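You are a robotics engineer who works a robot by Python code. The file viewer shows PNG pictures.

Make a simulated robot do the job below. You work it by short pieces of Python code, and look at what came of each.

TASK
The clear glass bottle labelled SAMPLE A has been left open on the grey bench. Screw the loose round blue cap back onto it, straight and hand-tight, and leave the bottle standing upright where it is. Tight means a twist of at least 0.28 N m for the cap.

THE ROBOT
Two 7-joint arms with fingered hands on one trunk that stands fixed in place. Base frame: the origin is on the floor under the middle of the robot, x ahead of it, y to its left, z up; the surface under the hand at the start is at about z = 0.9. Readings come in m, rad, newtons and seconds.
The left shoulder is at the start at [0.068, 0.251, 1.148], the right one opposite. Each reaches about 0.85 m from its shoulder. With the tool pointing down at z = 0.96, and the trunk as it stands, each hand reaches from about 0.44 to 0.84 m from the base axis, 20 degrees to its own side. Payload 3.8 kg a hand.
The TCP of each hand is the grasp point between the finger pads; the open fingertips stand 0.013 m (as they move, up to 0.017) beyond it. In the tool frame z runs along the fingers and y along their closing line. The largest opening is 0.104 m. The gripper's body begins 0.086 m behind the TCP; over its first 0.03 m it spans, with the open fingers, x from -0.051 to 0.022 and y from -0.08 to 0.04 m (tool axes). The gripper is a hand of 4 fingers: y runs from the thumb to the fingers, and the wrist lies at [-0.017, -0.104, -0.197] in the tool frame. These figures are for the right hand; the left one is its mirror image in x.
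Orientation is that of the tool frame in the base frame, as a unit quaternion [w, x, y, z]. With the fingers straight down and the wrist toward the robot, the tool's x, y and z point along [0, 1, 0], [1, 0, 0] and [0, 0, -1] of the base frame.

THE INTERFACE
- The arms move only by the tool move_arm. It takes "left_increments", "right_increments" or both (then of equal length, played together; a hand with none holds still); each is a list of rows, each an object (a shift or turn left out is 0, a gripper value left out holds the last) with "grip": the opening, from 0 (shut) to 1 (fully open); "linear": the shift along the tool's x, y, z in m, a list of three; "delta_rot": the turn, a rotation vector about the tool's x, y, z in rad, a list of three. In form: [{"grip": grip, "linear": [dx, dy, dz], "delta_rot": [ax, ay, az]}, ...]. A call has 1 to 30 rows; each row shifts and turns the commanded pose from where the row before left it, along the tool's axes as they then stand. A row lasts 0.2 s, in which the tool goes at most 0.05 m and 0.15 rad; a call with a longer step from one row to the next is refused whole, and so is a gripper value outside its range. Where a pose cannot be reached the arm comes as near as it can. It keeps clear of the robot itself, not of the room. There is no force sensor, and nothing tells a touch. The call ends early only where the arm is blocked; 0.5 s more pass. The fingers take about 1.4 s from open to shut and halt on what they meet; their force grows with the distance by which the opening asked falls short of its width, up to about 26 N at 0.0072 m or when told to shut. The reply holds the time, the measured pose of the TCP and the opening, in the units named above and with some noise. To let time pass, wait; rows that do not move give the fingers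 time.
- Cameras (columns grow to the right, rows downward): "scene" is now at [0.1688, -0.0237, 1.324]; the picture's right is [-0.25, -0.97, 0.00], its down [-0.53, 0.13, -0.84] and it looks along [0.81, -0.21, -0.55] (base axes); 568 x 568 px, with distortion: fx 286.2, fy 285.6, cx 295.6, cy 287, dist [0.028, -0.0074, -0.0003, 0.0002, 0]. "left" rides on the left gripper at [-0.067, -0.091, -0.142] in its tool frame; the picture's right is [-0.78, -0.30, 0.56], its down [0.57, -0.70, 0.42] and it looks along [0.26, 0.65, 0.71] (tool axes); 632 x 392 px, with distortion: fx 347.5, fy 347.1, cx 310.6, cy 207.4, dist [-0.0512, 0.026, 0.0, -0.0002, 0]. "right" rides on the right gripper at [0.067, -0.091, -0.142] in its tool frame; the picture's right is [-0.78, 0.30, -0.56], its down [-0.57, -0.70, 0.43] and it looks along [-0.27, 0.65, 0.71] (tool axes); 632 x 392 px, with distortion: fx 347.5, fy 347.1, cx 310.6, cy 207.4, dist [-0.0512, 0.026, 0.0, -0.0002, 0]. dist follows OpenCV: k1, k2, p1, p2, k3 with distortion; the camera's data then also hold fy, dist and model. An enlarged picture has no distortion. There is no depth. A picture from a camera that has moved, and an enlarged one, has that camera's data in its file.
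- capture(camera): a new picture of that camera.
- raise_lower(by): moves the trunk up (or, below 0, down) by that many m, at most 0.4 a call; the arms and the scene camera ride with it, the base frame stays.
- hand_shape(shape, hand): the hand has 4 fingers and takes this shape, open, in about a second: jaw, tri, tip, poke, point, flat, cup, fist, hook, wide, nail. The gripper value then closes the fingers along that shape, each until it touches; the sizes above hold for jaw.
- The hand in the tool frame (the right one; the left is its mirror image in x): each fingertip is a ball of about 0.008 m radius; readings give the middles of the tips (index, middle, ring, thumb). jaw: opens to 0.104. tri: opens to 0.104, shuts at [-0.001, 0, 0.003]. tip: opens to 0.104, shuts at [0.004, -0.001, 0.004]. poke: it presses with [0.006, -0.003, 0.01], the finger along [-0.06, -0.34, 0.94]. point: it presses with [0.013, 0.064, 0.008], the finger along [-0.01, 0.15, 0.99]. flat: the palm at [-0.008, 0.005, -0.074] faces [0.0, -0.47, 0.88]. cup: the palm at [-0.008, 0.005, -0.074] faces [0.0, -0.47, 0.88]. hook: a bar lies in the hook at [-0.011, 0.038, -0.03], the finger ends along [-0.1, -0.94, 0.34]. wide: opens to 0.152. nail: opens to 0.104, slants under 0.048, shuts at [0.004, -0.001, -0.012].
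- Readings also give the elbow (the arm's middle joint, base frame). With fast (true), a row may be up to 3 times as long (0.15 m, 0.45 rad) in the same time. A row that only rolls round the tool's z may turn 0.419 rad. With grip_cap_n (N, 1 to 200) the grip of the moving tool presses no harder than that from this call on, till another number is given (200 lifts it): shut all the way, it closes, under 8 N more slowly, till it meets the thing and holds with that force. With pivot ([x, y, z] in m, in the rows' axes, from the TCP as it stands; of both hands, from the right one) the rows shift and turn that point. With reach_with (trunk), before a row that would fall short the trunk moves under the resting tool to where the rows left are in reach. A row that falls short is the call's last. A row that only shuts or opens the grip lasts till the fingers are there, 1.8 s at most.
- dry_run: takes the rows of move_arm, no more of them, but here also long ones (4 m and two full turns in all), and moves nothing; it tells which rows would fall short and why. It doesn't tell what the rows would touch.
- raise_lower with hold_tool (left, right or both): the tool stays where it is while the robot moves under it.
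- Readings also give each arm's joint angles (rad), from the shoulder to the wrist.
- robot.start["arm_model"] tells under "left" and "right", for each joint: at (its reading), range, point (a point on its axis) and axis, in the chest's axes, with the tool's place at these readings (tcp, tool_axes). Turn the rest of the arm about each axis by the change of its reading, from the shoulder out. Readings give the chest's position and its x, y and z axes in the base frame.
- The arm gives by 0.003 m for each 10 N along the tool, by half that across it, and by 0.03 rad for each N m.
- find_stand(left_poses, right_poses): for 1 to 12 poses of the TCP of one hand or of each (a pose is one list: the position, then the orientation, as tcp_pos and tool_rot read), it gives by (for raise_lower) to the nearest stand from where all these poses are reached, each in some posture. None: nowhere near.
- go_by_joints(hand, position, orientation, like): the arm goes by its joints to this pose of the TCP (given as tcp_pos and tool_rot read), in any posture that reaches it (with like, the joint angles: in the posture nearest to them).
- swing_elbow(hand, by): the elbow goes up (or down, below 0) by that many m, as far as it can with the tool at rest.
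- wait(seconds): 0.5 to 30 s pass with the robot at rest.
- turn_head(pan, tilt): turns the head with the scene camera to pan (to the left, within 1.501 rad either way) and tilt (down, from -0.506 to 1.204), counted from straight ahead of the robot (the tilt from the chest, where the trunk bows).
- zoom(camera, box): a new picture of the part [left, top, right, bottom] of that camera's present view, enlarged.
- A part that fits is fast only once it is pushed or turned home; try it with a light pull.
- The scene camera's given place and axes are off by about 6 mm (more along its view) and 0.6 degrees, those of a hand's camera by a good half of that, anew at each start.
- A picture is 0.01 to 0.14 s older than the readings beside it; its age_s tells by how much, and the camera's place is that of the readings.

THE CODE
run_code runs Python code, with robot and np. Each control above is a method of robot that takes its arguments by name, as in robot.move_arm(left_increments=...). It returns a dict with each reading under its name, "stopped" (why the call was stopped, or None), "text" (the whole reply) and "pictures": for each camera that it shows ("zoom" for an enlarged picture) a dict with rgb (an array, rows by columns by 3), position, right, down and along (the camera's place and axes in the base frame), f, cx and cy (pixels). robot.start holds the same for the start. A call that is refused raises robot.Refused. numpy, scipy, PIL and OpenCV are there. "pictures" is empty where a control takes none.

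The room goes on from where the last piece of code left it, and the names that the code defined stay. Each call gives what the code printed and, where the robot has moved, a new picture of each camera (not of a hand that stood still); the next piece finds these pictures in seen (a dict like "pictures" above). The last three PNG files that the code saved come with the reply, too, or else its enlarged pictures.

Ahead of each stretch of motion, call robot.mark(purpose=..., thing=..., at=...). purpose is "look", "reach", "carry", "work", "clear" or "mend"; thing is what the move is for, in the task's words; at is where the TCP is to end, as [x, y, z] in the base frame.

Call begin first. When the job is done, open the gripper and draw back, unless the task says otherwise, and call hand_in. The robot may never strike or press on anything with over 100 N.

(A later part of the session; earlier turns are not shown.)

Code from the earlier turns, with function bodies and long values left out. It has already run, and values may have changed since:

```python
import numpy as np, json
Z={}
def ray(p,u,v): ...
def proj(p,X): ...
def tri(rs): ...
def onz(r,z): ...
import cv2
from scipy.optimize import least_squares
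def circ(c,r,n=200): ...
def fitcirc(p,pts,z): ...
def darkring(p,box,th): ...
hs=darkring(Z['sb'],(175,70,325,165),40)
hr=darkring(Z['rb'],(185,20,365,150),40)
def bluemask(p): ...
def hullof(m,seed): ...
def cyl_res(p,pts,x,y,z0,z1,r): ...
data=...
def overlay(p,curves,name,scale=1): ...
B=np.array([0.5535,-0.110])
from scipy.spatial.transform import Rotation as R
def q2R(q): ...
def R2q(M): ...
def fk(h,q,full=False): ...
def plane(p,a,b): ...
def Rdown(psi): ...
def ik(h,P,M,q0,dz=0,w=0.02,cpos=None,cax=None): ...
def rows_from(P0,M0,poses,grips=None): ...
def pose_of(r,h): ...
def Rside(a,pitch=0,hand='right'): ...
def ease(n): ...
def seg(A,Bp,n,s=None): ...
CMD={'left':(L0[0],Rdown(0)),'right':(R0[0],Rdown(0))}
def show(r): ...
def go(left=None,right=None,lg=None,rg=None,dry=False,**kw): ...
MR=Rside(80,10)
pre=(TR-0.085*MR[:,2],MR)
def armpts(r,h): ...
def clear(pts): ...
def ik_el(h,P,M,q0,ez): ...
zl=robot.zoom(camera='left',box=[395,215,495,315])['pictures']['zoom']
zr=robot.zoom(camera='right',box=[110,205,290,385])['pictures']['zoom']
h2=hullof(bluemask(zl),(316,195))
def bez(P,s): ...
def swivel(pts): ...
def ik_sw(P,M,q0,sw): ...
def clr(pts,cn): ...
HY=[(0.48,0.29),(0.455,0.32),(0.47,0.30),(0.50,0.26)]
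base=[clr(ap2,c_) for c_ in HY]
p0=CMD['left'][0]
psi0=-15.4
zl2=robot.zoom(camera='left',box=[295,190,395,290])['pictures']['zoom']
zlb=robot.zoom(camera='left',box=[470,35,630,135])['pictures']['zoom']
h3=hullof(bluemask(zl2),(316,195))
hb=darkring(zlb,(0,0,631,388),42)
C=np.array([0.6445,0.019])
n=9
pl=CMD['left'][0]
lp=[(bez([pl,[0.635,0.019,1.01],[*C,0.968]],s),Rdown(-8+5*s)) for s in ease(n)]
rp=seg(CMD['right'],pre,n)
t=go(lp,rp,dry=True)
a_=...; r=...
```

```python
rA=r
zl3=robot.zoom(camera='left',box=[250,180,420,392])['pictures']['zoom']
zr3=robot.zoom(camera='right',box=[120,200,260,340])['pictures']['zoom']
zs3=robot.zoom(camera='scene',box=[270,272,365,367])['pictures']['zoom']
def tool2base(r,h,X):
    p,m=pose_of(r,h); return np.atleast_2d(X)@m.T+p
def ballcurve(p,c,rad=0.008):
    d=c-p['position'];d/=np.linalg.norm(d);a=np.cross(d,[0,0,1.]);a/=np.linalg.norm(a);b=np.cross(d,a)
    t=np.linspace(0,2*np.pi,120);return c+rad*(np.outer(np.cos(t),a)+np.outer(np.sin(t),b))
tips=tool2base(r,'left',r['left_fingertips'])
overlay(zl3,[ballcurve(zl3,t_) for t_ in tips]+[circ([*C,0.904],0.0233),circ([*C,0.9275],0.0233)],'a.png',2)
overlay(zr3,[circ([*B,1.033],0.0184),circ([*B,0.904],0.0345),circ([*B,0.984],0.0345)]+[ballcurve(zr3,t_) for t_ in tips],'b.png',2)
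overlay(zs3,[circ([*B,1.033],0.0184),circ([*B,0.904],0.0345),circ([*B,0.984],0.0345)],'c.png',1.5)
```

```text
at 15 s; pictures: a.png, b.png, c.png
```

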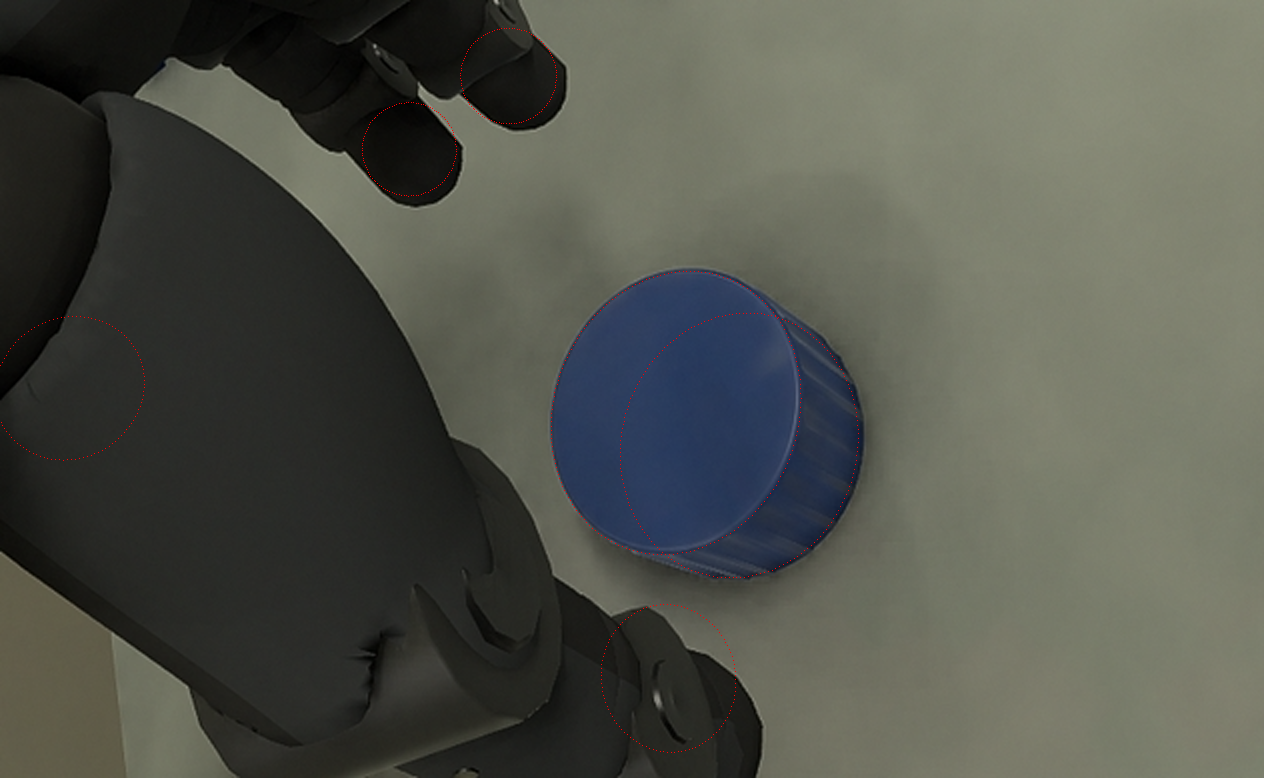

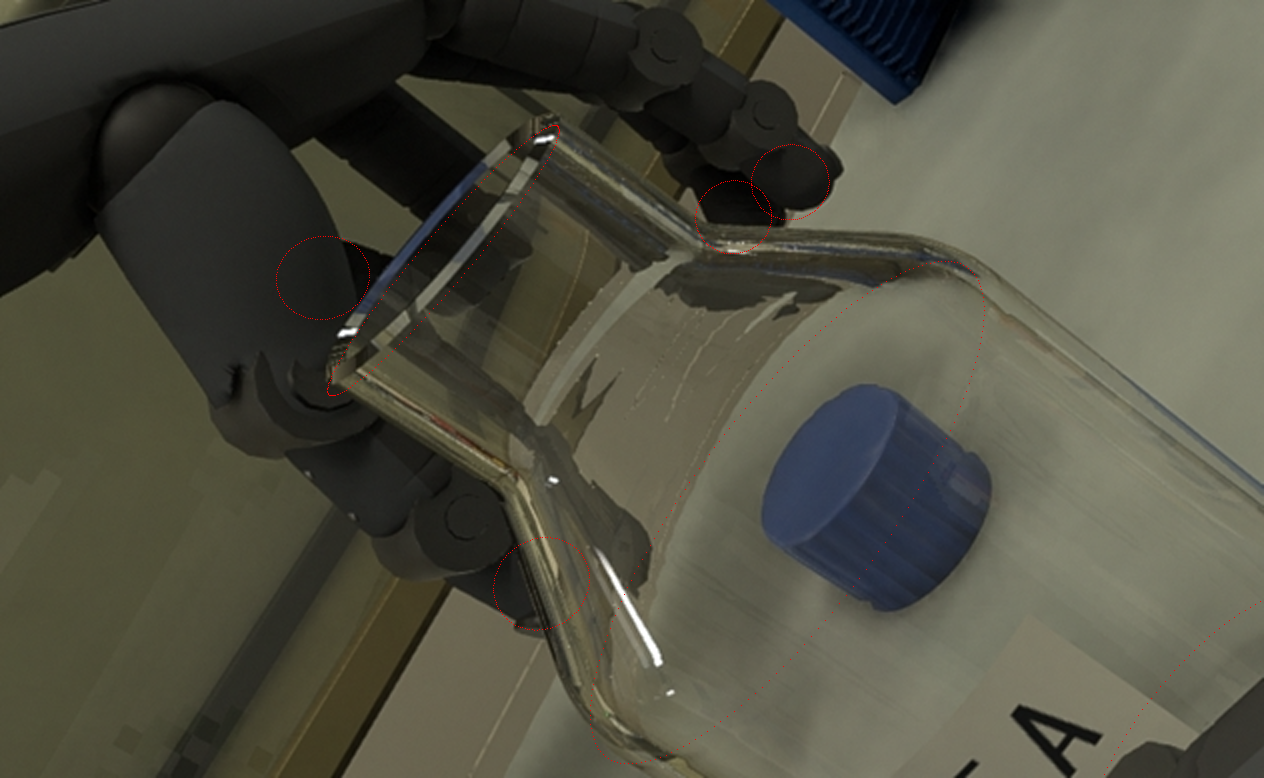

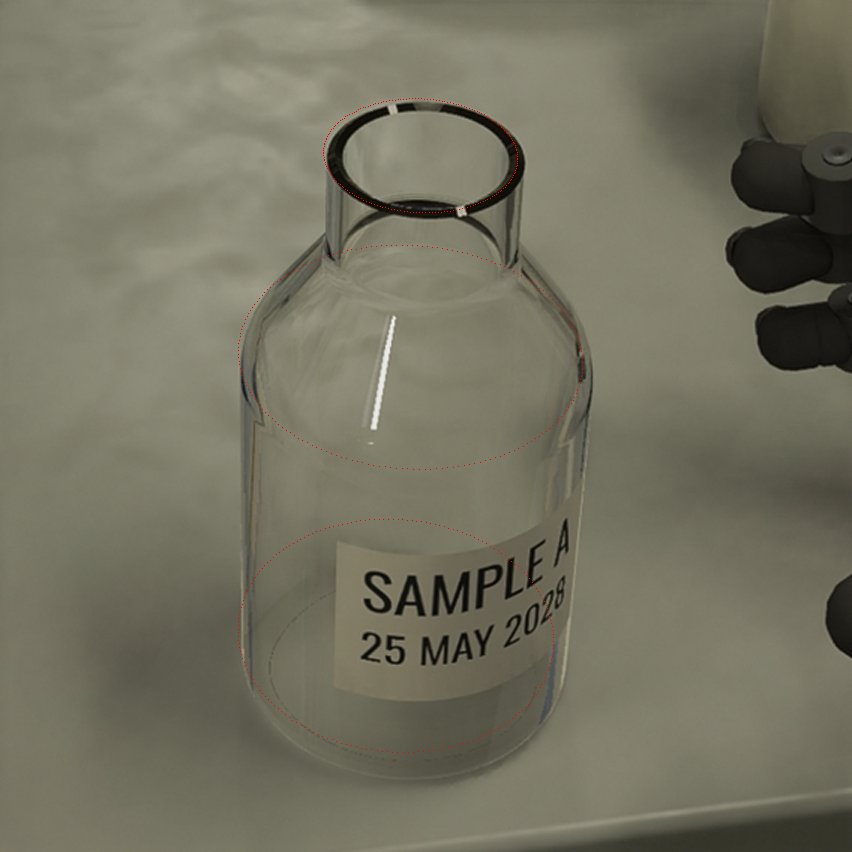

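```python
def adj(p,o):
    A=np.array([p['right'],p['down'],p['along']]).T
    U,_,Vt=np.linalg.svd(A);A=U@Vt
    A2=A@R.from_rotvec(o[3:]).as_matrix(); q=dict(p)
    q['position']=p['position']+A@o[:3]; q['right'],q['down'],q['along']=A2.T; return q
def sub(h,n=40): 
    h=np.array(h,float); return h[np.linspace(0,len(h)-1,min(n,len(h))).astype(int)]
def poly_res(S_,pts):
    H=cv2.convexHull(S_.astype(np.float32),returnPoints=False)[:,0]; V=S_[H]; E=np.roll(V,-1,0)-V
    N=np.c_[E[:,1],-E[:,0]]; N/=np.linalg.norm(N,axis=1)[:,None]+1e-12
    if ((V.mean(0)-V[0])@N[0])>0: N=-N
    return ((pts[:,None,:]-V[None])*N[None]).sum(2).max(1)
h4=hullof(bluemask(zl3),(340,205))
capobs=[('s',Z['sc'],sub(data[0][1])),('r',Z['r'],sub(data[1][1])),('l',Z['l'],sub(data[2][1])),('l',zl,sub(h2)),('l',zl2,sub(h3)),('l',zl3,sub(h4))]
hs3=darkring(zs3,(210,60,355,150),40)
hs_ok=hs[(hs[:,1]<150)|((hs[:,0]>215)&(hs[:,0]<290))]; hs3_ok=hs3[(hs3[:,1]<135)|((hs3[:,0]>245)&(hs3[:,0]<320))]
mouthobs=[('s',Z['sb'],sub(hs_ok)),('s',zs3,sub(hs3_ok)),('r',Z['rb'],sub(hr)),('l',zlb,sub(hb)),
 ('r',zr,np.array([[187,112],[300,67],[262,45],[222,131],[201,76],[281,103]],float)),
 ('r',zr3,np.array([[328,378],[556,116],[440,206],[385,268],[500,145]],float)/2)]
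baseobs=[('s',zs3,np.array([[420,779],[330,762],[270,716],[500,765],[555,722]],float)/1.5),('r',Z['rb'],np.array([[258,362],[200,353],[160,328],[320,348],[355,318]],float))]
def unpack(x): return dict(s=x[0:6],r=x[6:12],l=x[12:18]),x[18:]
def res(x):
    O,(cx_,cy_,z0,hh,rc,bx,by,bz,br,Rb)=unpack(x); out=[]
    for k,p,h in capobs:
        q=adj(p,O[k]); S_=np.r_[proj(q,circ([cx_,cy_,z0],rc,90)),proj(q,circ([cx_,cy_,z0+hh],rc-0.0005,90))]
        out.append(poly_res(S_,h)/p['f']/0.002/np.sqrt(len(h)/4))
    for k,p,h in mouthobs:
        q=adj(p,O[k]); out.append(poly_res(proj(q,circ([bx,by,bz],br,90)),h)/p['f']/0.002/np.sqrt(len(h)/4))
    for k,p,h in baseobs:
        q=adj(p,O[k]); out.append(poly_res(proj(q,circ([bx,by,z0],Rb,90)),h)/p['f']/0.004)
    out+= [O['s'][:3]/[0.004,0.004,0.006],O['s'][3:]/0.007,O['r'][:3]/0.0025,O['r'][3:]/0.004,O['l'][:3]/0.0025,O['l'][3:]/0.004,[(Rb-0.0345)/0.0007]]
    return np.concatenate(out)
x0=np.r_[np.zeros(18),0.6445,0.019,0.904,0.0235,0.0235,0.553,-0.11,1.033,0.0184,0.0345]
s=least_squares(res,x0,x_scale=0.003,loss='soft_l1')
O,pp=unpack(s.x); print({k:v.round(4) for k,v in O.items()}); print(pp.round(4), s.cost)
print(np.sqrt(np.diag(np.linalg.inv(s.jac.T@s.jac)))[18:].round(4))
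```

```text
{'s': array([ 0.0011, -0.0002,  0.0027,  0.0027, -0.0016,  0.0054]), 'r': array([ 0.0009,  0.0023, -0.0019, -0.0002,  0.0007,  0.0067]), 'l': array([-0.0006, -0.0016,  0.0079, -0.0012, -0.0044,  0.0032])}
[ 0.6513  0.0209  0.9006  0.0236  0.0235  0.5527 -0.111   1.0335  0.0186
  0.0354] 16.35089259167513
[0.0017 0.001  0.0016 0.0011 0.0003 0.0018 0.0007 0.001  0.0002 0.0008]
at 15 s; pictures: none, as the robot has not moved
```

```python
cx_,cy_,z0,hh,rc,bx,by,bz,br,Rb=pp
q=adj(zl3,O['l'])
overlay(q,[ballcurve(q,t_) for t_ in tips[[0,1,3]]]+[circ([cx_,cy_,z0],rc),circ([cx_,cy_,z0+hh],rc)],'a.png',2)
zs4=robot.zoom(camera='scene',box=[215,270,285,340])['pictures']['zoom']
q=adj(zs4,O['s'])
overlay(q,[ballcurve(q,t_) for t_ in tips[[0,1,3]]]+[circ([cx_,cy_,z0],rc),circ([cx_,cy_,z0+hh],rc)],'b.png',1.5)
zr4=robot.zoom(camera='right',box=[220,130,420,392])['pictures']['zoom']
q=adj(zr4,O['r']); tr=tool2base(r,'right',r['right_fingertips'])
overlay(q,[ballcurve(q,t_) for t_ in tr],'c.png',2)
```

```text
at 15 s; pictures: a.png, b.png, c.png
```

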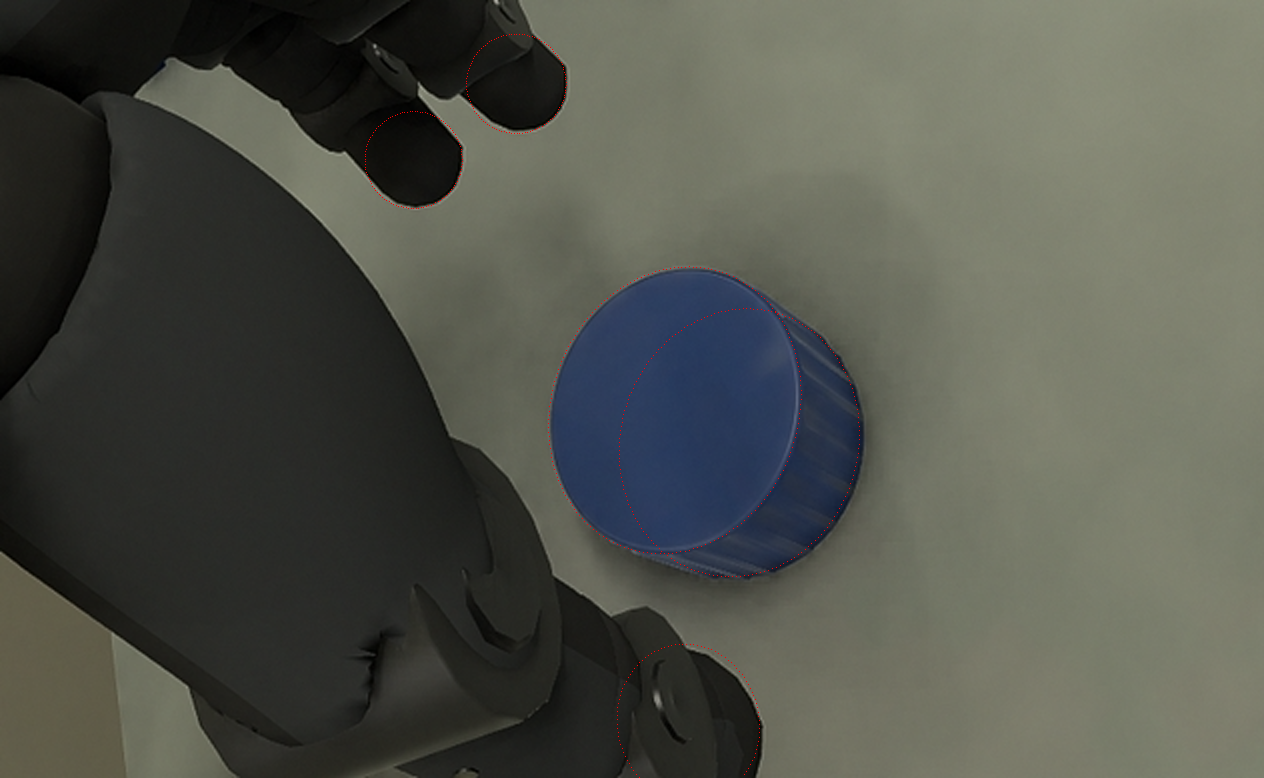

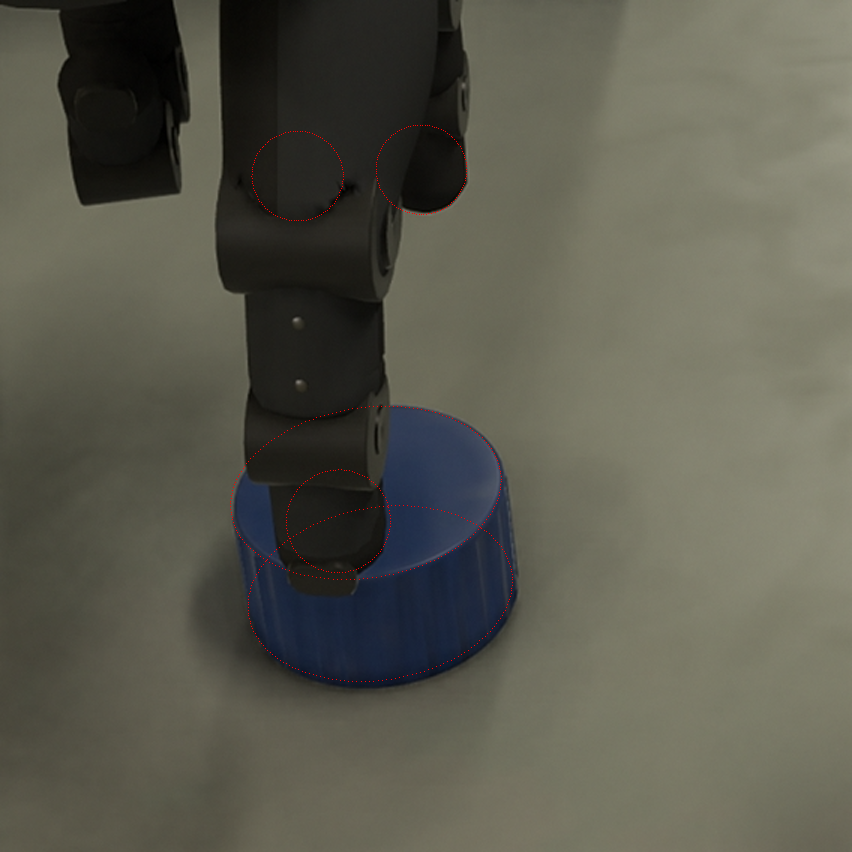

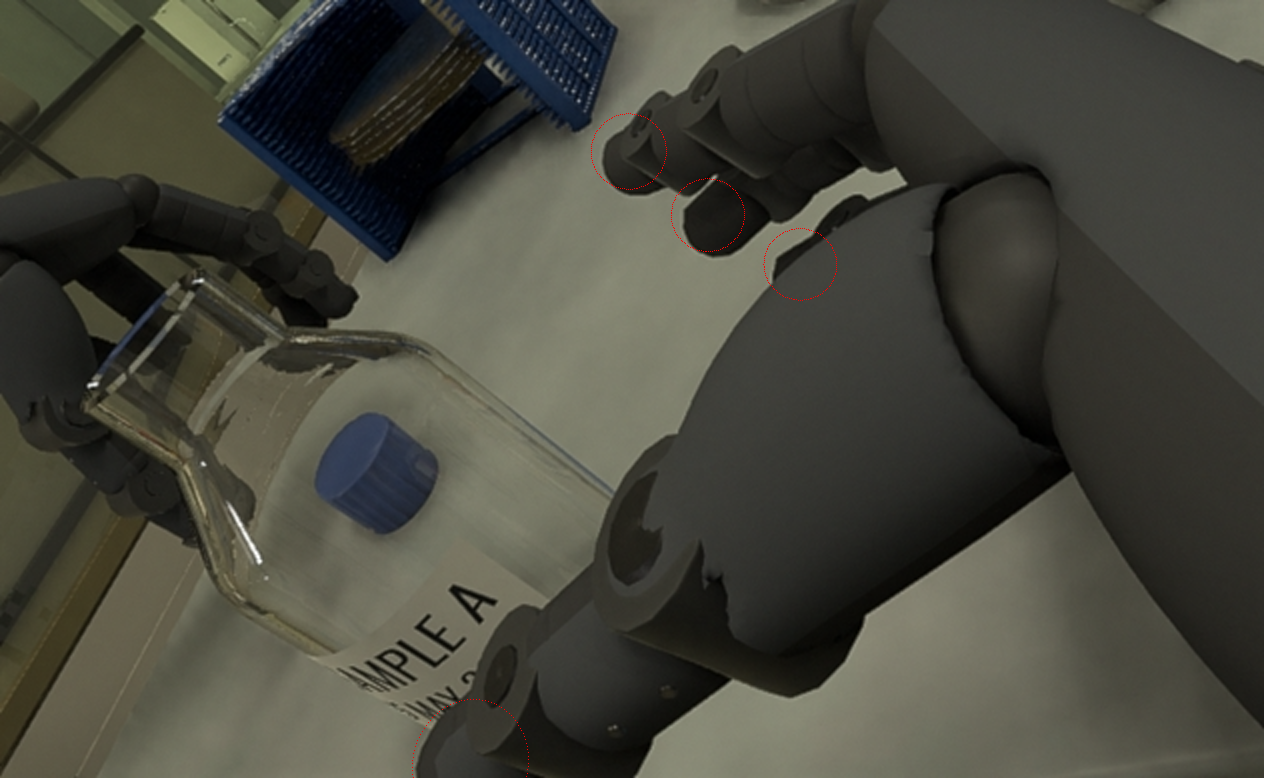

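```python
C=np.array([0.6513,0.0197]); B=np.array([0.5527,-0.111])
n=7
pl=CMD['left'][0]
lp=[(bez([pl,[*C,0.955],[*C,0.920]],s),Rdown(-3)) for s in ease(n)]
TR=np.array([*B,0.9615])+0.003*MR[:,2]
rp=seg(CMD['right'],(TR,MR),n)
t=go(lp,rp,dry=True)
if 'short' not in t:
    robot.mark(purpose='reach',thing='blue cap (left hand) and bottle SAMPLE A (right hand)',at=[*C,0.92])
    r=go(lp,rp,lg=list(np.linspace(0.75,0.66,n)))
    a_=armpts(r,'left'); print(swivel(a_),np.round([clr(a_,c_)-b for c_,b in zip(HY,base)],3))
```

```text
every row is in reach
left fingertips at the last pose, as now bent (base frame): [[0.698, 0.007, 0.916], [0.699, 0.029, 0.916], [0.645, 0.051, 0.974], [0.602, 0.023, 0.917]]
right fingertips at the last pose, as now bent (base frame): [[0.609, -0.111, 0.972], [0.61, -0.115, 0.95], [0.608, -0.123, 0.927], [0.491, -0.095, 0.961]]
stopped None t 16.6
left [0.6522 0.0229 0.9192] err [ 0.9  3.2 -0.8] rot err [-0.0028  0.0001 -0.0014] w 0.0702 q [1.349, 0.18, -1.122, 1.368, 0.604, -1.471, 0.944]
   tips [[-0.0105, 0.0417, 0.0036], [0.0107, 0.042, 0.004], [0.0303, -0.0065, -0.0546], [0.0001, -0.0433, 0.0032]] elbow [0.3758, 0.2858, 1.0492]
right [ 0.5516 -0.1079  0.9607] err [-1.6  0.2 -0.3] rot err [-0.0005  0.0101  0.0018] w 0.1037 q [0.487, 0.757, -0.562, 2.011, -2.238, 0.393, -1.723]
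   tips [[0.0121, 0.0595, 0.0027], [-0.0111, 0.0597, 0.0038], [-0.0349, 0.0608, -0.0002], [-0.0007, -0.0601, 0.0008]] elbow [0.1773, -0.459, 0.9258]
60.94447411079724 [0.035 0.044 0.04  0.02 ]
at 17 s; pictures: scene, right, left
```

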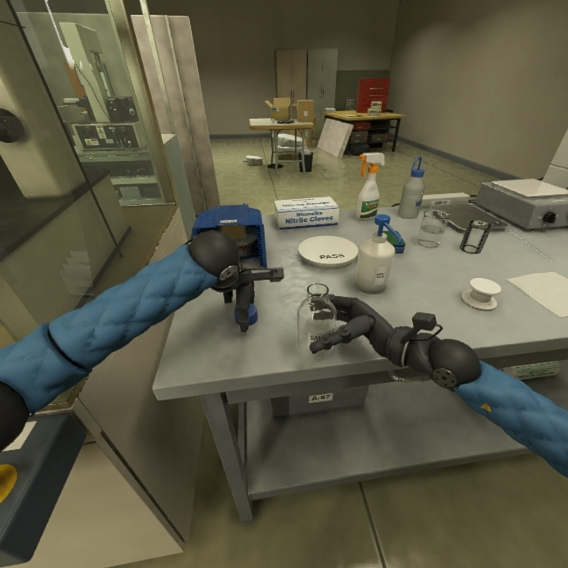

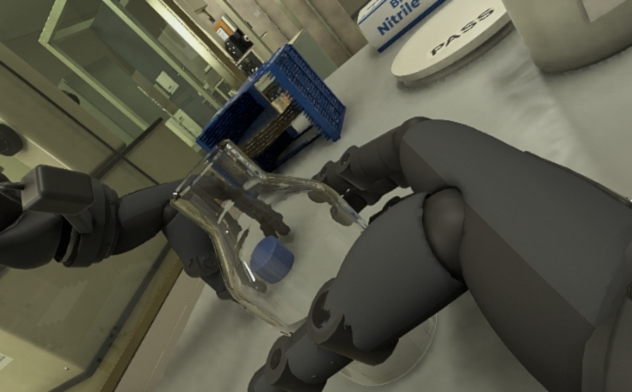

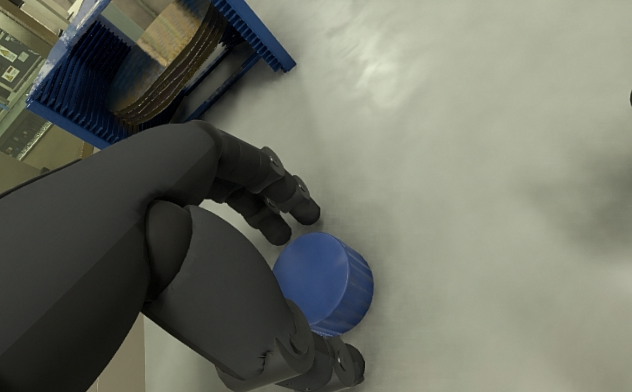

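```python
print(r['chest position'],r['chest axes'])
zl5=robot.zoom(camera='left',box=[240,180,410,392])['pictures']['zoom']
zr5=robot.zoom(camera='right',box=[150,110,400,360])['pictures']['zoom']
zs5=robot.zoom(camera='scene',box=[270,272,365,367])['pictures']['zoom']
CAMT={'left':np.array([-0.067,-0.091,-0.142]),'right':np.array([0.067,-0.091,-0.142])}
p_,m_=pose_of(r,'left'); print('tcp from cam',zl5['position']-m_@CAMT['left'], 'earlier offset',zl3['position']-pose_of(rA,'left')[1]@CAMT['left']-pose_of(rA,'left')[0])
q=adj(zl5,O['l']); tips=tool2base(r,'left',r['left_fingertips'])
overlay(q,[ballcurve(q,t_) for t_ in tips[[0,1,3]]]+[circ([cx_,cy_,z0],rc),circ([cx_,cy_,z0+hh],rc)],'a.png',2)
q=adj(zr5,O['r']); tr=tool2base(r,'right',r['right_fingertips'])
bc=[circ([bx,by,bz],br),circ([bx,by,z0],Rb),circ([bx,by,0.984],Rb)]
overlay(q,[ballcurve(q,t_) for t_ in tr]+bc,'b.png',2)
q=adj(zs5,O['s']);overlay(q,[ballcurve(q,t_) for t_ in tr]+bc,'c.png',1.5)
```

```text
[0.0528, -0.0019, 1.1493] [[0.9911, 0.0001, -0.1333], [0.0, 1.0, 0.0008], [0.1333, -0.0008, 0.9911]]
tcp from cam [0.65035639 0.01941407 0.91891808] earlier offset [-0.00184361 -0.00138593 -0.00118192]
at 17 s; pictures: a.png, b.png, c.png
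```

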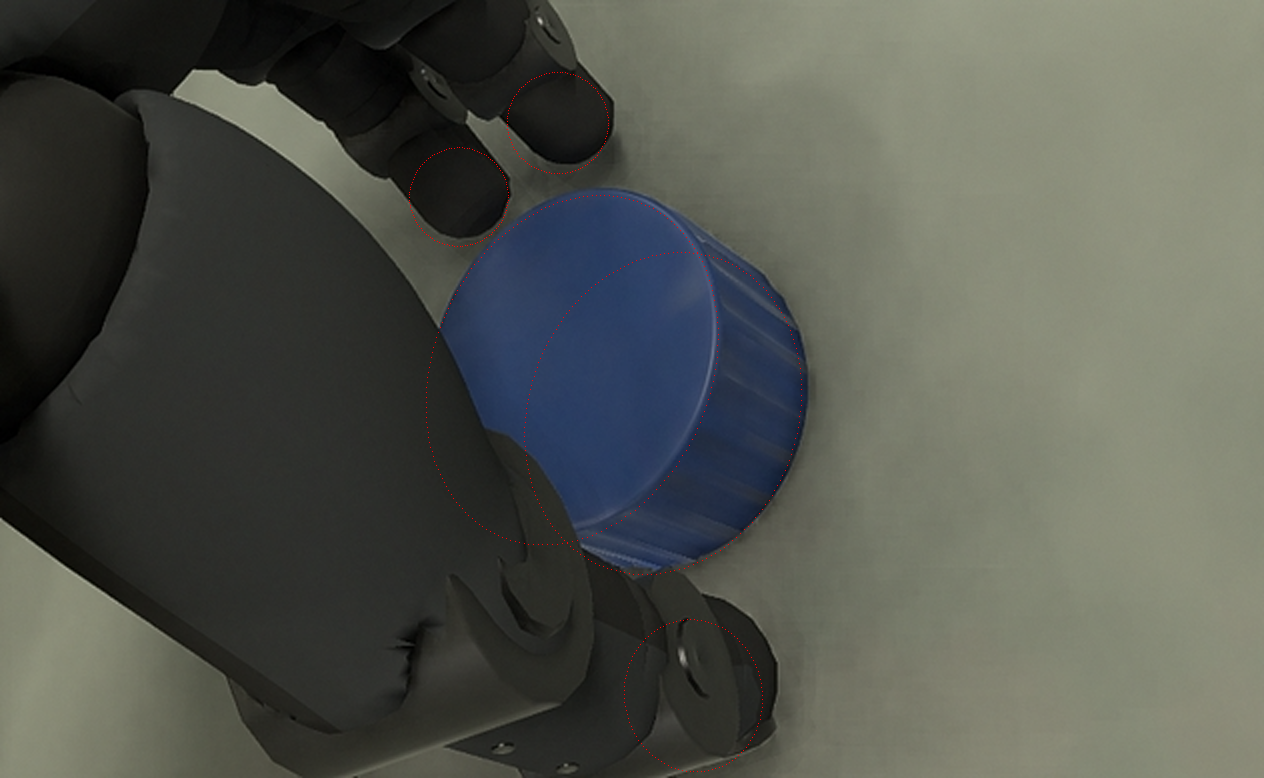

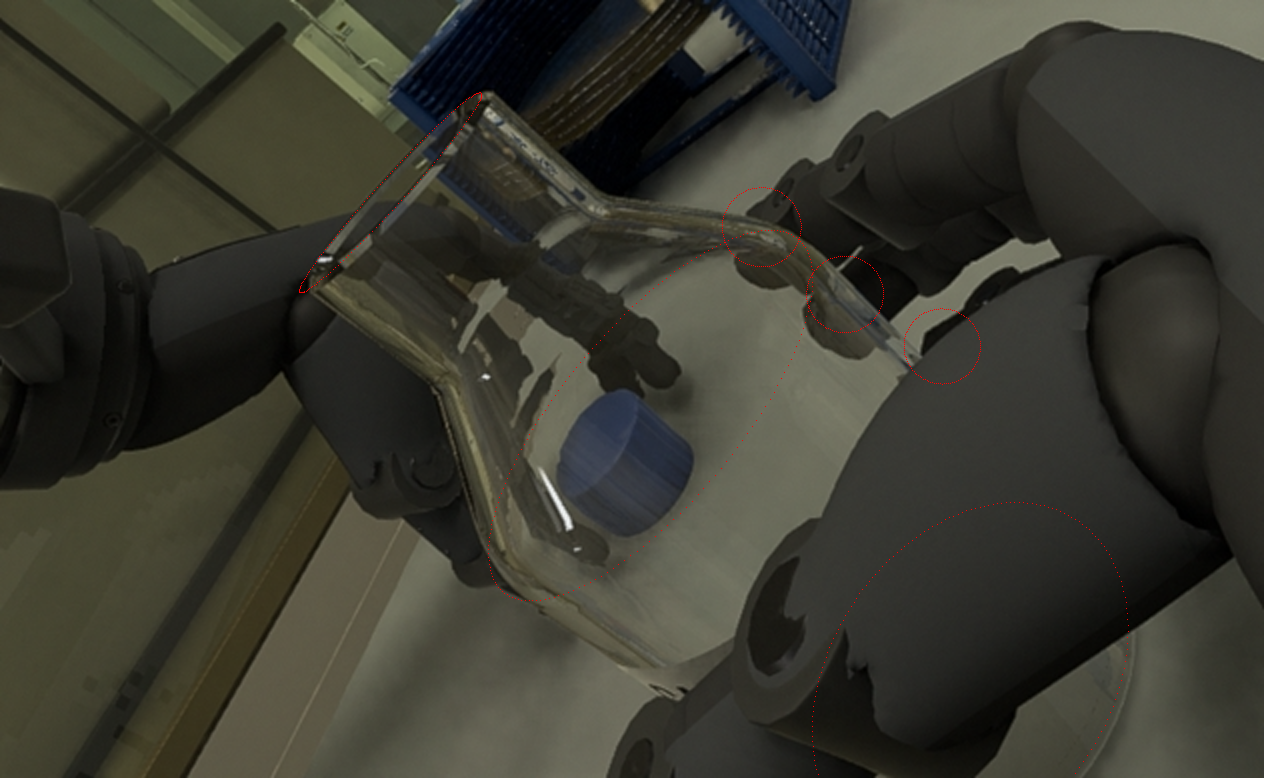

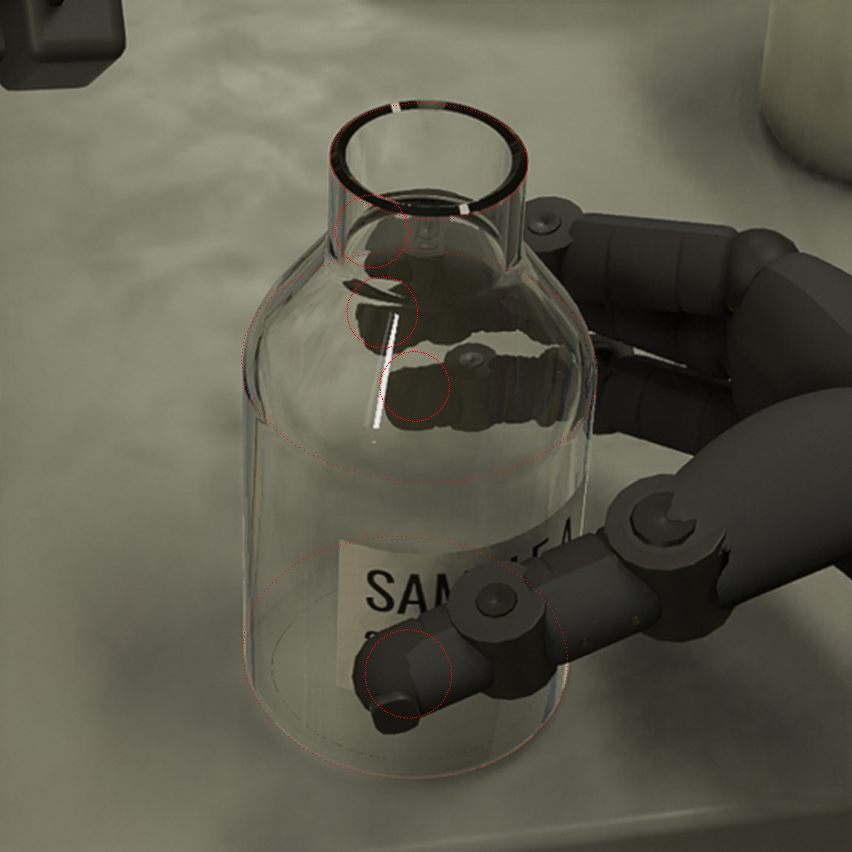

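```python
r=robot.move_arm(left_increments=[{'grip':0.0}],right_increments=[{'grip':0.0}]); show(r)
rG=r
zl6=robot.zoom(camera='left',box=[240,180,410,392])['pictures']['zoom']
zr6=robot.zoom(camera='right',box=[150,110,400,360])['pictures']['zoom']
zs6=robot.zoom(camera='scene',box=[270,272,365,367])['pictures']['zoom']
q=adj(zl6,O['l']); tips=tool2base(r,'left',r['left_fingertips'])
overlay(q,[ballcurve(q,t_) for t_ in tips[[0,1,3]]]+[circ([cx_,cy_,z0],rc),circ([cx_,cy_,z0+hh],rc)],'a.png',2)
q=adj(zr6,O['r']); tr=tool2base(r,'right',r['right_fingertips'])
overlay(q,[ballcurve(q,t_) for t_ in tr]+bc,'b.png',2)
q=adj(zs6,O['s']);overlay(q,[ballcurve(q,t_) for t_ in tr]+bc,'c.png',1.5)
```

```text
stopped None t 19.3
left [0.6524 0.0228 0.9191] err [ 1.1  3.1 -0.9] rot err [-0.0028  0.0001 -0.0014] w 0.0326 q [1.351, 0.18, -1.122, 1.368, 0.604, -1.471, 0.944]
   tips [[-0.0092, 0.0246, 0.0042], [0.0103, 0.0222, 0.0042], [0.0305, -0.0065, -0.0625], [-0.0002, -0.0307, 0.0024]] elbow [0.3758, 0.2858, 1.0492]
right [ 0.552  -0.1073  0.9587] err [-1.2  0.8 -2.3] rot err [-0.0005  0.0101  0.0018] w 0.0578 q [0.483, 0.756, -0.559, 2.016, -2.243, 0.398, -1.719]
   tips [[0.0102, 0.0357, 0.0044], [-0.0108, 0.0378, 0.0039], [-0.0336, 0.0387, 0.0003], [-0.0008, -0.0413, 0.0031]] elbow [0.1769, -0.4617, 0.9219]
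at 19 s; pictures: scene, right, left, a.png, b.png, c.png
```

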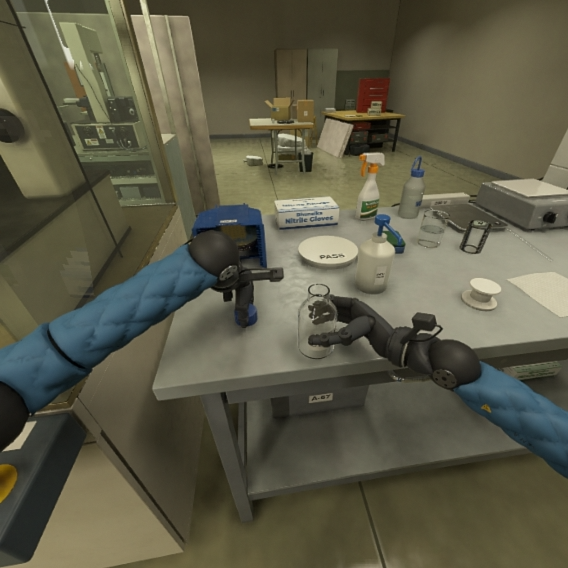

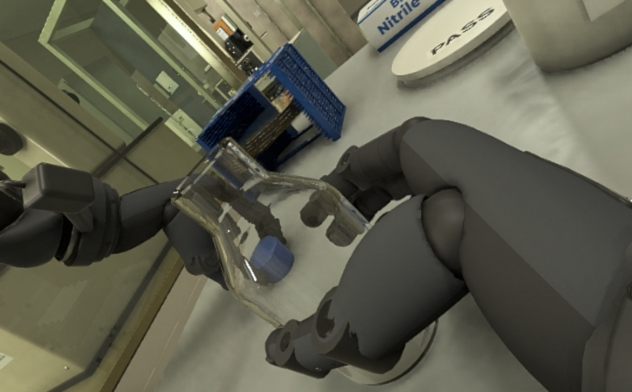

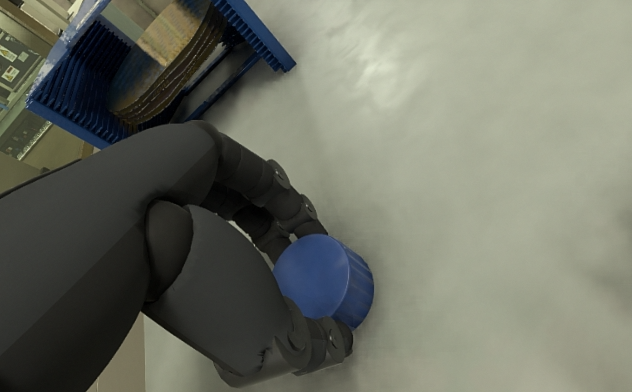

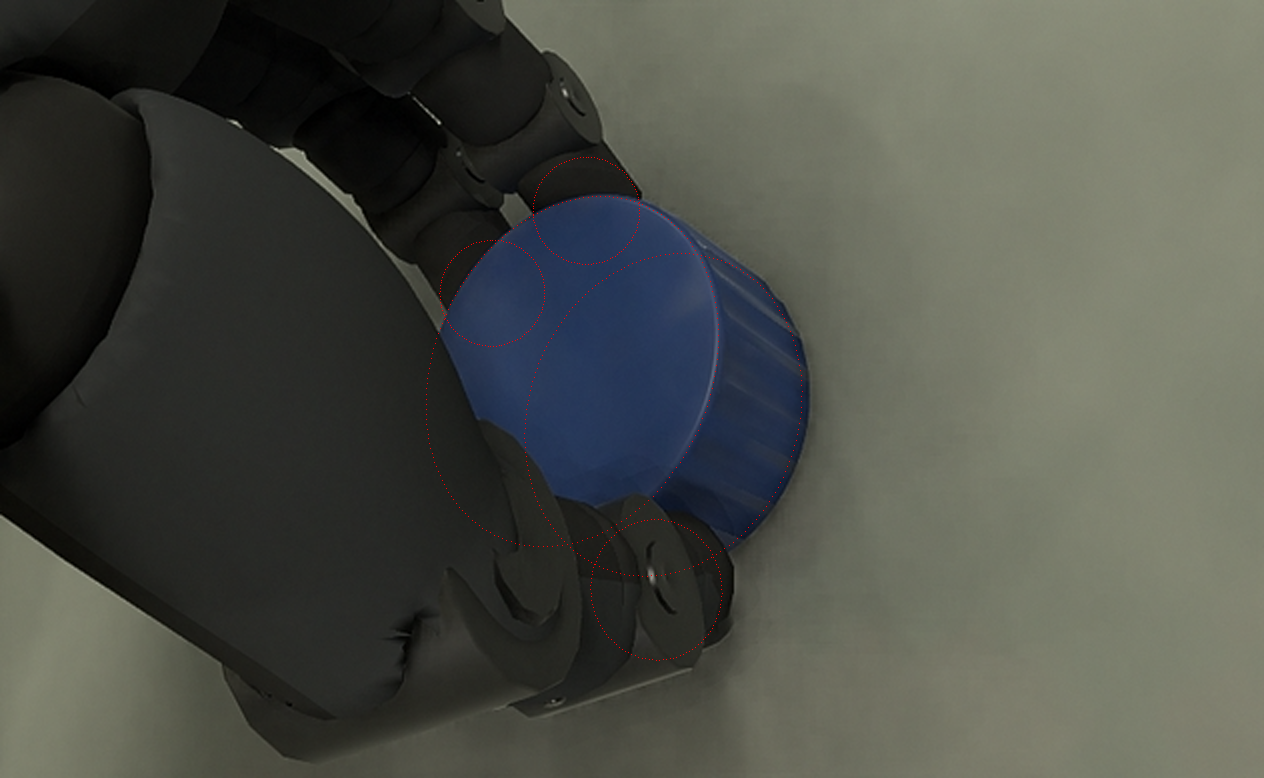

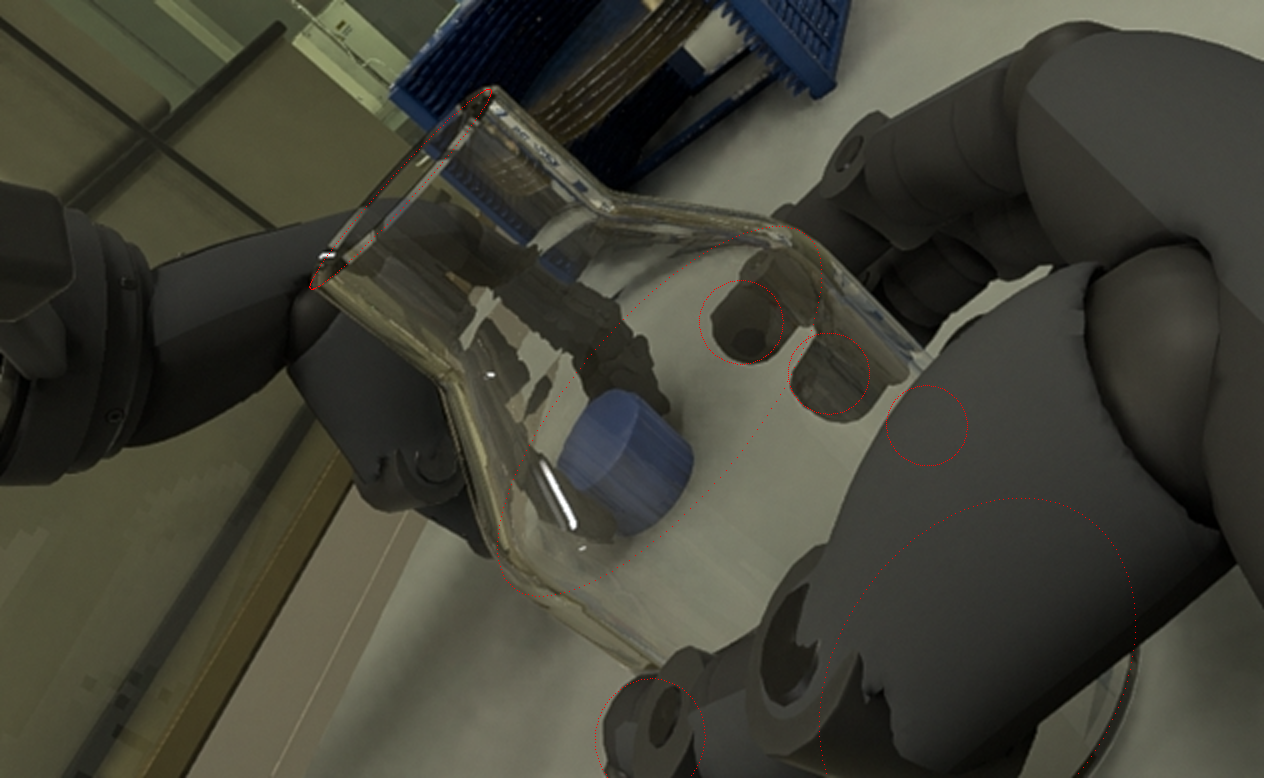

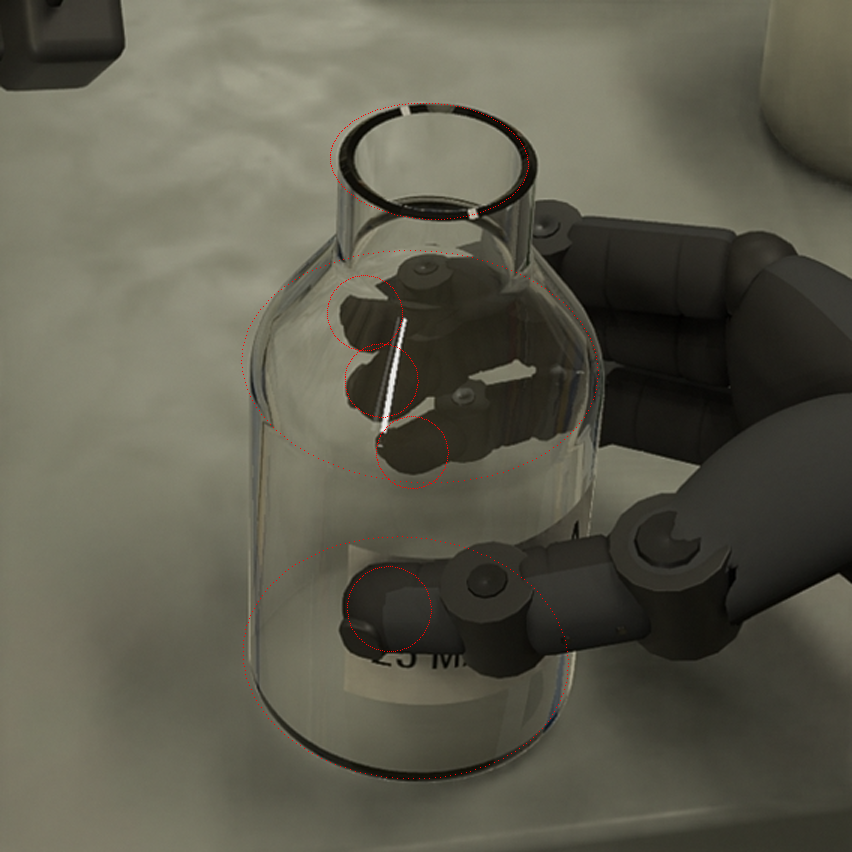

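```python
def cam_in_tool(pic,r,h):
    p,m=pose_of(r,h); q=dict(pic)
    q['position']=m.T@(pic['position']-p)
    for k in ['right','down','along']: q[k]=m.T@pic[k]
    return q
LT=cam_in_tool(adj(zl3,O['l']),rA,'left')
def lt(pic):
    q=dict(pic); q.update({k:LT[k] for k in ['position','right','down','along']}); return q
def circ3(c,r,nrm,n=120):
    nrm=np.array(nrm,float)/np.linalg.norm(nrm); a=np.cross([0,1,0],nrm);a/=np.linalg.norm(a);b=np.cross(nrm,a)
    t=np.linspace(0,2*np.pi,n,endpoint=False); return np.array(c)+r*(np.outer(np.cos(t),a)+np.outer(np.sin(t),b))
def cap_in_hand(pic,seed=(320,180),name=None,x0=None):
    q=lt(pic); h=hullof(bluemask(pic),seed).astype(float)
    H=cv2.convexHull(h.astype(np.float32))
    h=h[[abs(cv2.pointPolygonTest(H,(float(u),float(v)),True))<1.0 for u,v in h]]
    def cv(x): 
        nr=np.array([x[3],x[4],1]);nr/=np.linalg.norm(nr)
        return circ3(x[:3],rc-0.0005,nr),circ3(x[:3]+nr*hh,rc,nr)
    def f(x): return np.r_[poly_res(np.r_[proj(q,cv(x)[0]),proj(q,cv(x)[1])],sub(h,80)),x[3:]/0.01,(x[2]+0.005)/0.001]
    s=least_squares(f,[-0.002,-0.002,-0.005,0,0],x_scale=0.003,loss='cauchy')
    if name: overlay(q,list(cv(s.x)),name,2)
    return s.x,np.median(abs(s.fun))
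print(cap_in_hand(zl6,name='a.png'))
def tipcentre(r):
    T=np.array(r['left_fingertips'])[[0,1,3],:2]; A=np.c_[2*T,np.ones(3)]; s=np.linalg.solve(A,(T**2).sum(1)); return s[:2],np.sqrt(s[2]+s[0]**2+s[1]**2)
print(tipcentre(r))
h6=darkring(zs6,(215,60,370,150),40); h6=h6[(h6[:,1]<130)|((h6[:,0]>255)&(h6[:,0]<325))]
print('mouth',fitcirc(adj(zs6,O['s']),h6,bz), 'before',fitcirc(adj(zs3,O['s']),hs3_ok,bz))
```

```text
(array([-0.00172606, -0.00226078, -0.00536963,  0.03592534,  0.00218169]), np.float64(0.2978688305882575))
(array([-0.00266461, -0.00271874]), np.float64(0.028089589251546906))
mouth (array([ 0.5515, -0.1125]), np.float64(0.0186), np.float64(0.00033)) before (array([ 0.5527, -0.111 ]), np.float64(0.0187), np.float64(0.00046))
at 19 s; pictures: a.png
```

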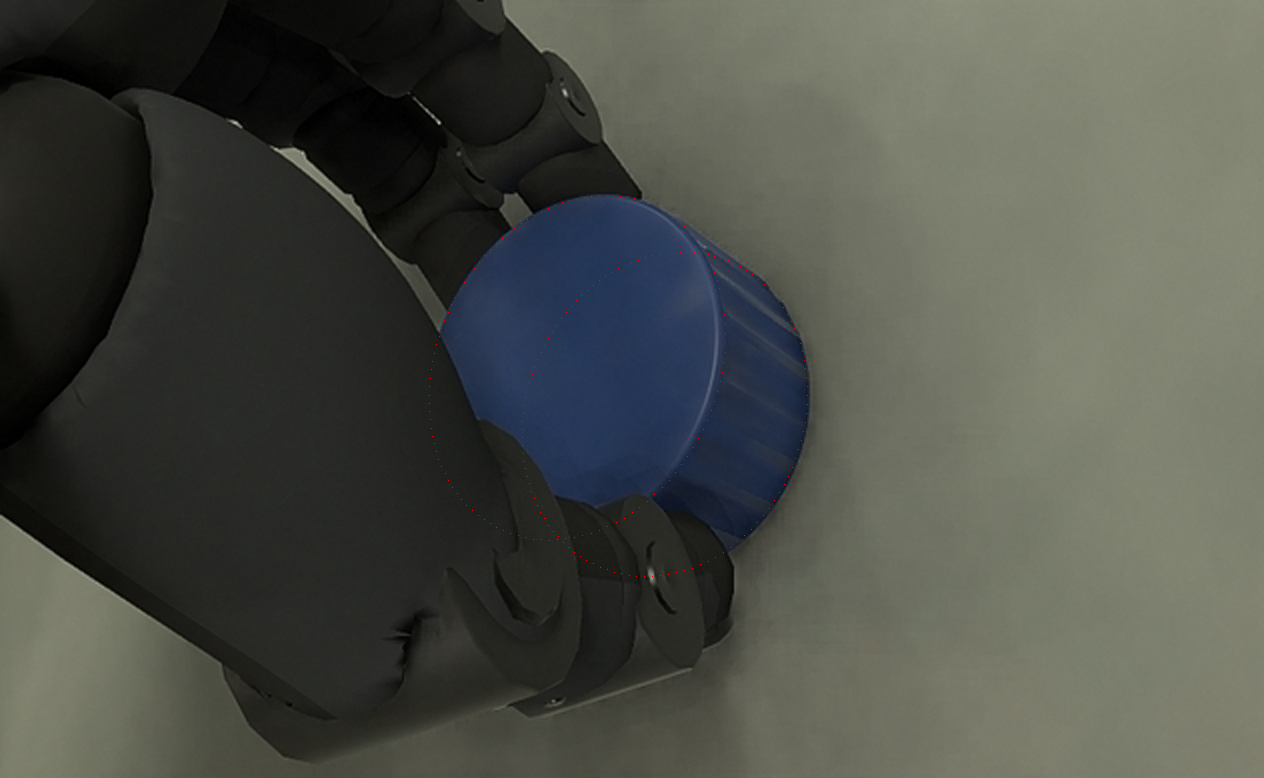

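```python
B2=np.array([0.5515,-0.1125]); capoff=np.array([-0.002,-0.0025,0])
def cappose(xy,z,psi):
    M=Rdown(psi); return (np.array([*xy,z])-M@capoff,M)
PS0=32; end=cappose(B2,1.060,PS0)
pl=CMD['left'][0]; n=13
lp=[(bez([pl,pl+[0,0,0.12],[0.61,-0.04,1.09],end[0]+[0,0,0.015],end[0]],s),Rdown(-3+(PS0+3)*np.clip((s-0.1)/0.8,0,1))) for s in ease(n)]
for p,m in lp: print(p.round(3),round(np.linalg.norm(p[:2]-B2),3))
t=go(lp,dry=True)
if 'short' not in t:
    robot.mark(purpose='carry',thing='blue cap',at=end[0].tolist())
    r=go(lp)
    rH=r
    zl7=robot.zoom(camera='left',box=[240,180,430,392])['pictures']['zoom']
    zr7=robot.zoom(camera='right',box=[110,70,290,250])['pictures']['zoom']
    zs7=robot.zoom(camera='scene',box=[275,245,360,330])['pictures']['zoom']
```

```text
[0.651 0.019 0.942] 0.165
[0.649 0.016 0.967] 0.161
[0.644 0.009 0.994] 0.152
[ 0.636 -0.002  1.019] 0.139
[ 0.625 -0.016  1.04 ] 0.121
[ 0.612 -0.034  1.056] 0.099
[ 0.598 -0.052  1.066] 0.076
[ 0.584 -0.07   1.071] 0.053
[ 0.572 -0.086  1.071] 0.034
[ 0.562 -0.097  1.069] 0.019
[ 0.556 -0.105  1.066] 0.009
[ 0.553 -0.109  1.063] 0.004
[ 0.553 -0.109  1.06 ] 0.003
every row is in reach
left fingertips at the last pose, as now bent (base frame): [[0.577, -0.103, 1.056], [0.565, -0.087, 1.056], [0.531, -0.086, 1.123], [0.526, -0.124, 1.057]]
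stopped None t 22.4
left [ 0.5513 -0.1082  1.0605] err [-1.3  1.3  0.5] rot err [ 0.0027  0.0008 -0.0009] w 0.0325 q [1.965, -0.274, -1.539, 1.07, 1.185, -1.847, 1.798]
   tips [[-0.0092, 0.0246, 0.0042], [0.0103, 0.0222, 0.0042], [0.0301, -0.0036, -0.0635], [-0.0009, -0.0309, 0.0023]] elbow [0.3596, 0.133, 1.2236]
right [ 0.5504 -0.1071  0.9592] err [-2.8  1.  -1.8] rot err [-0.0005  0.0101  0.0018] w 0.0568 q [0.483, 0.756, -0.56, 2.016, -2.244, 0.396, -1.719]
   tips [[0.0102, 0.0357, 0.0044], [-0.0108, 0.0378, 0.0039], [-0.0336, 0.0385, 0.0007], [-0.0002, -0.0406, 0.0032]] elbow [0.1769, -0.4617, 0.9219]
at 22 s; pictures: scene, left, 059_zoom.png, 060_zoom.png, 061_zoom.png
```

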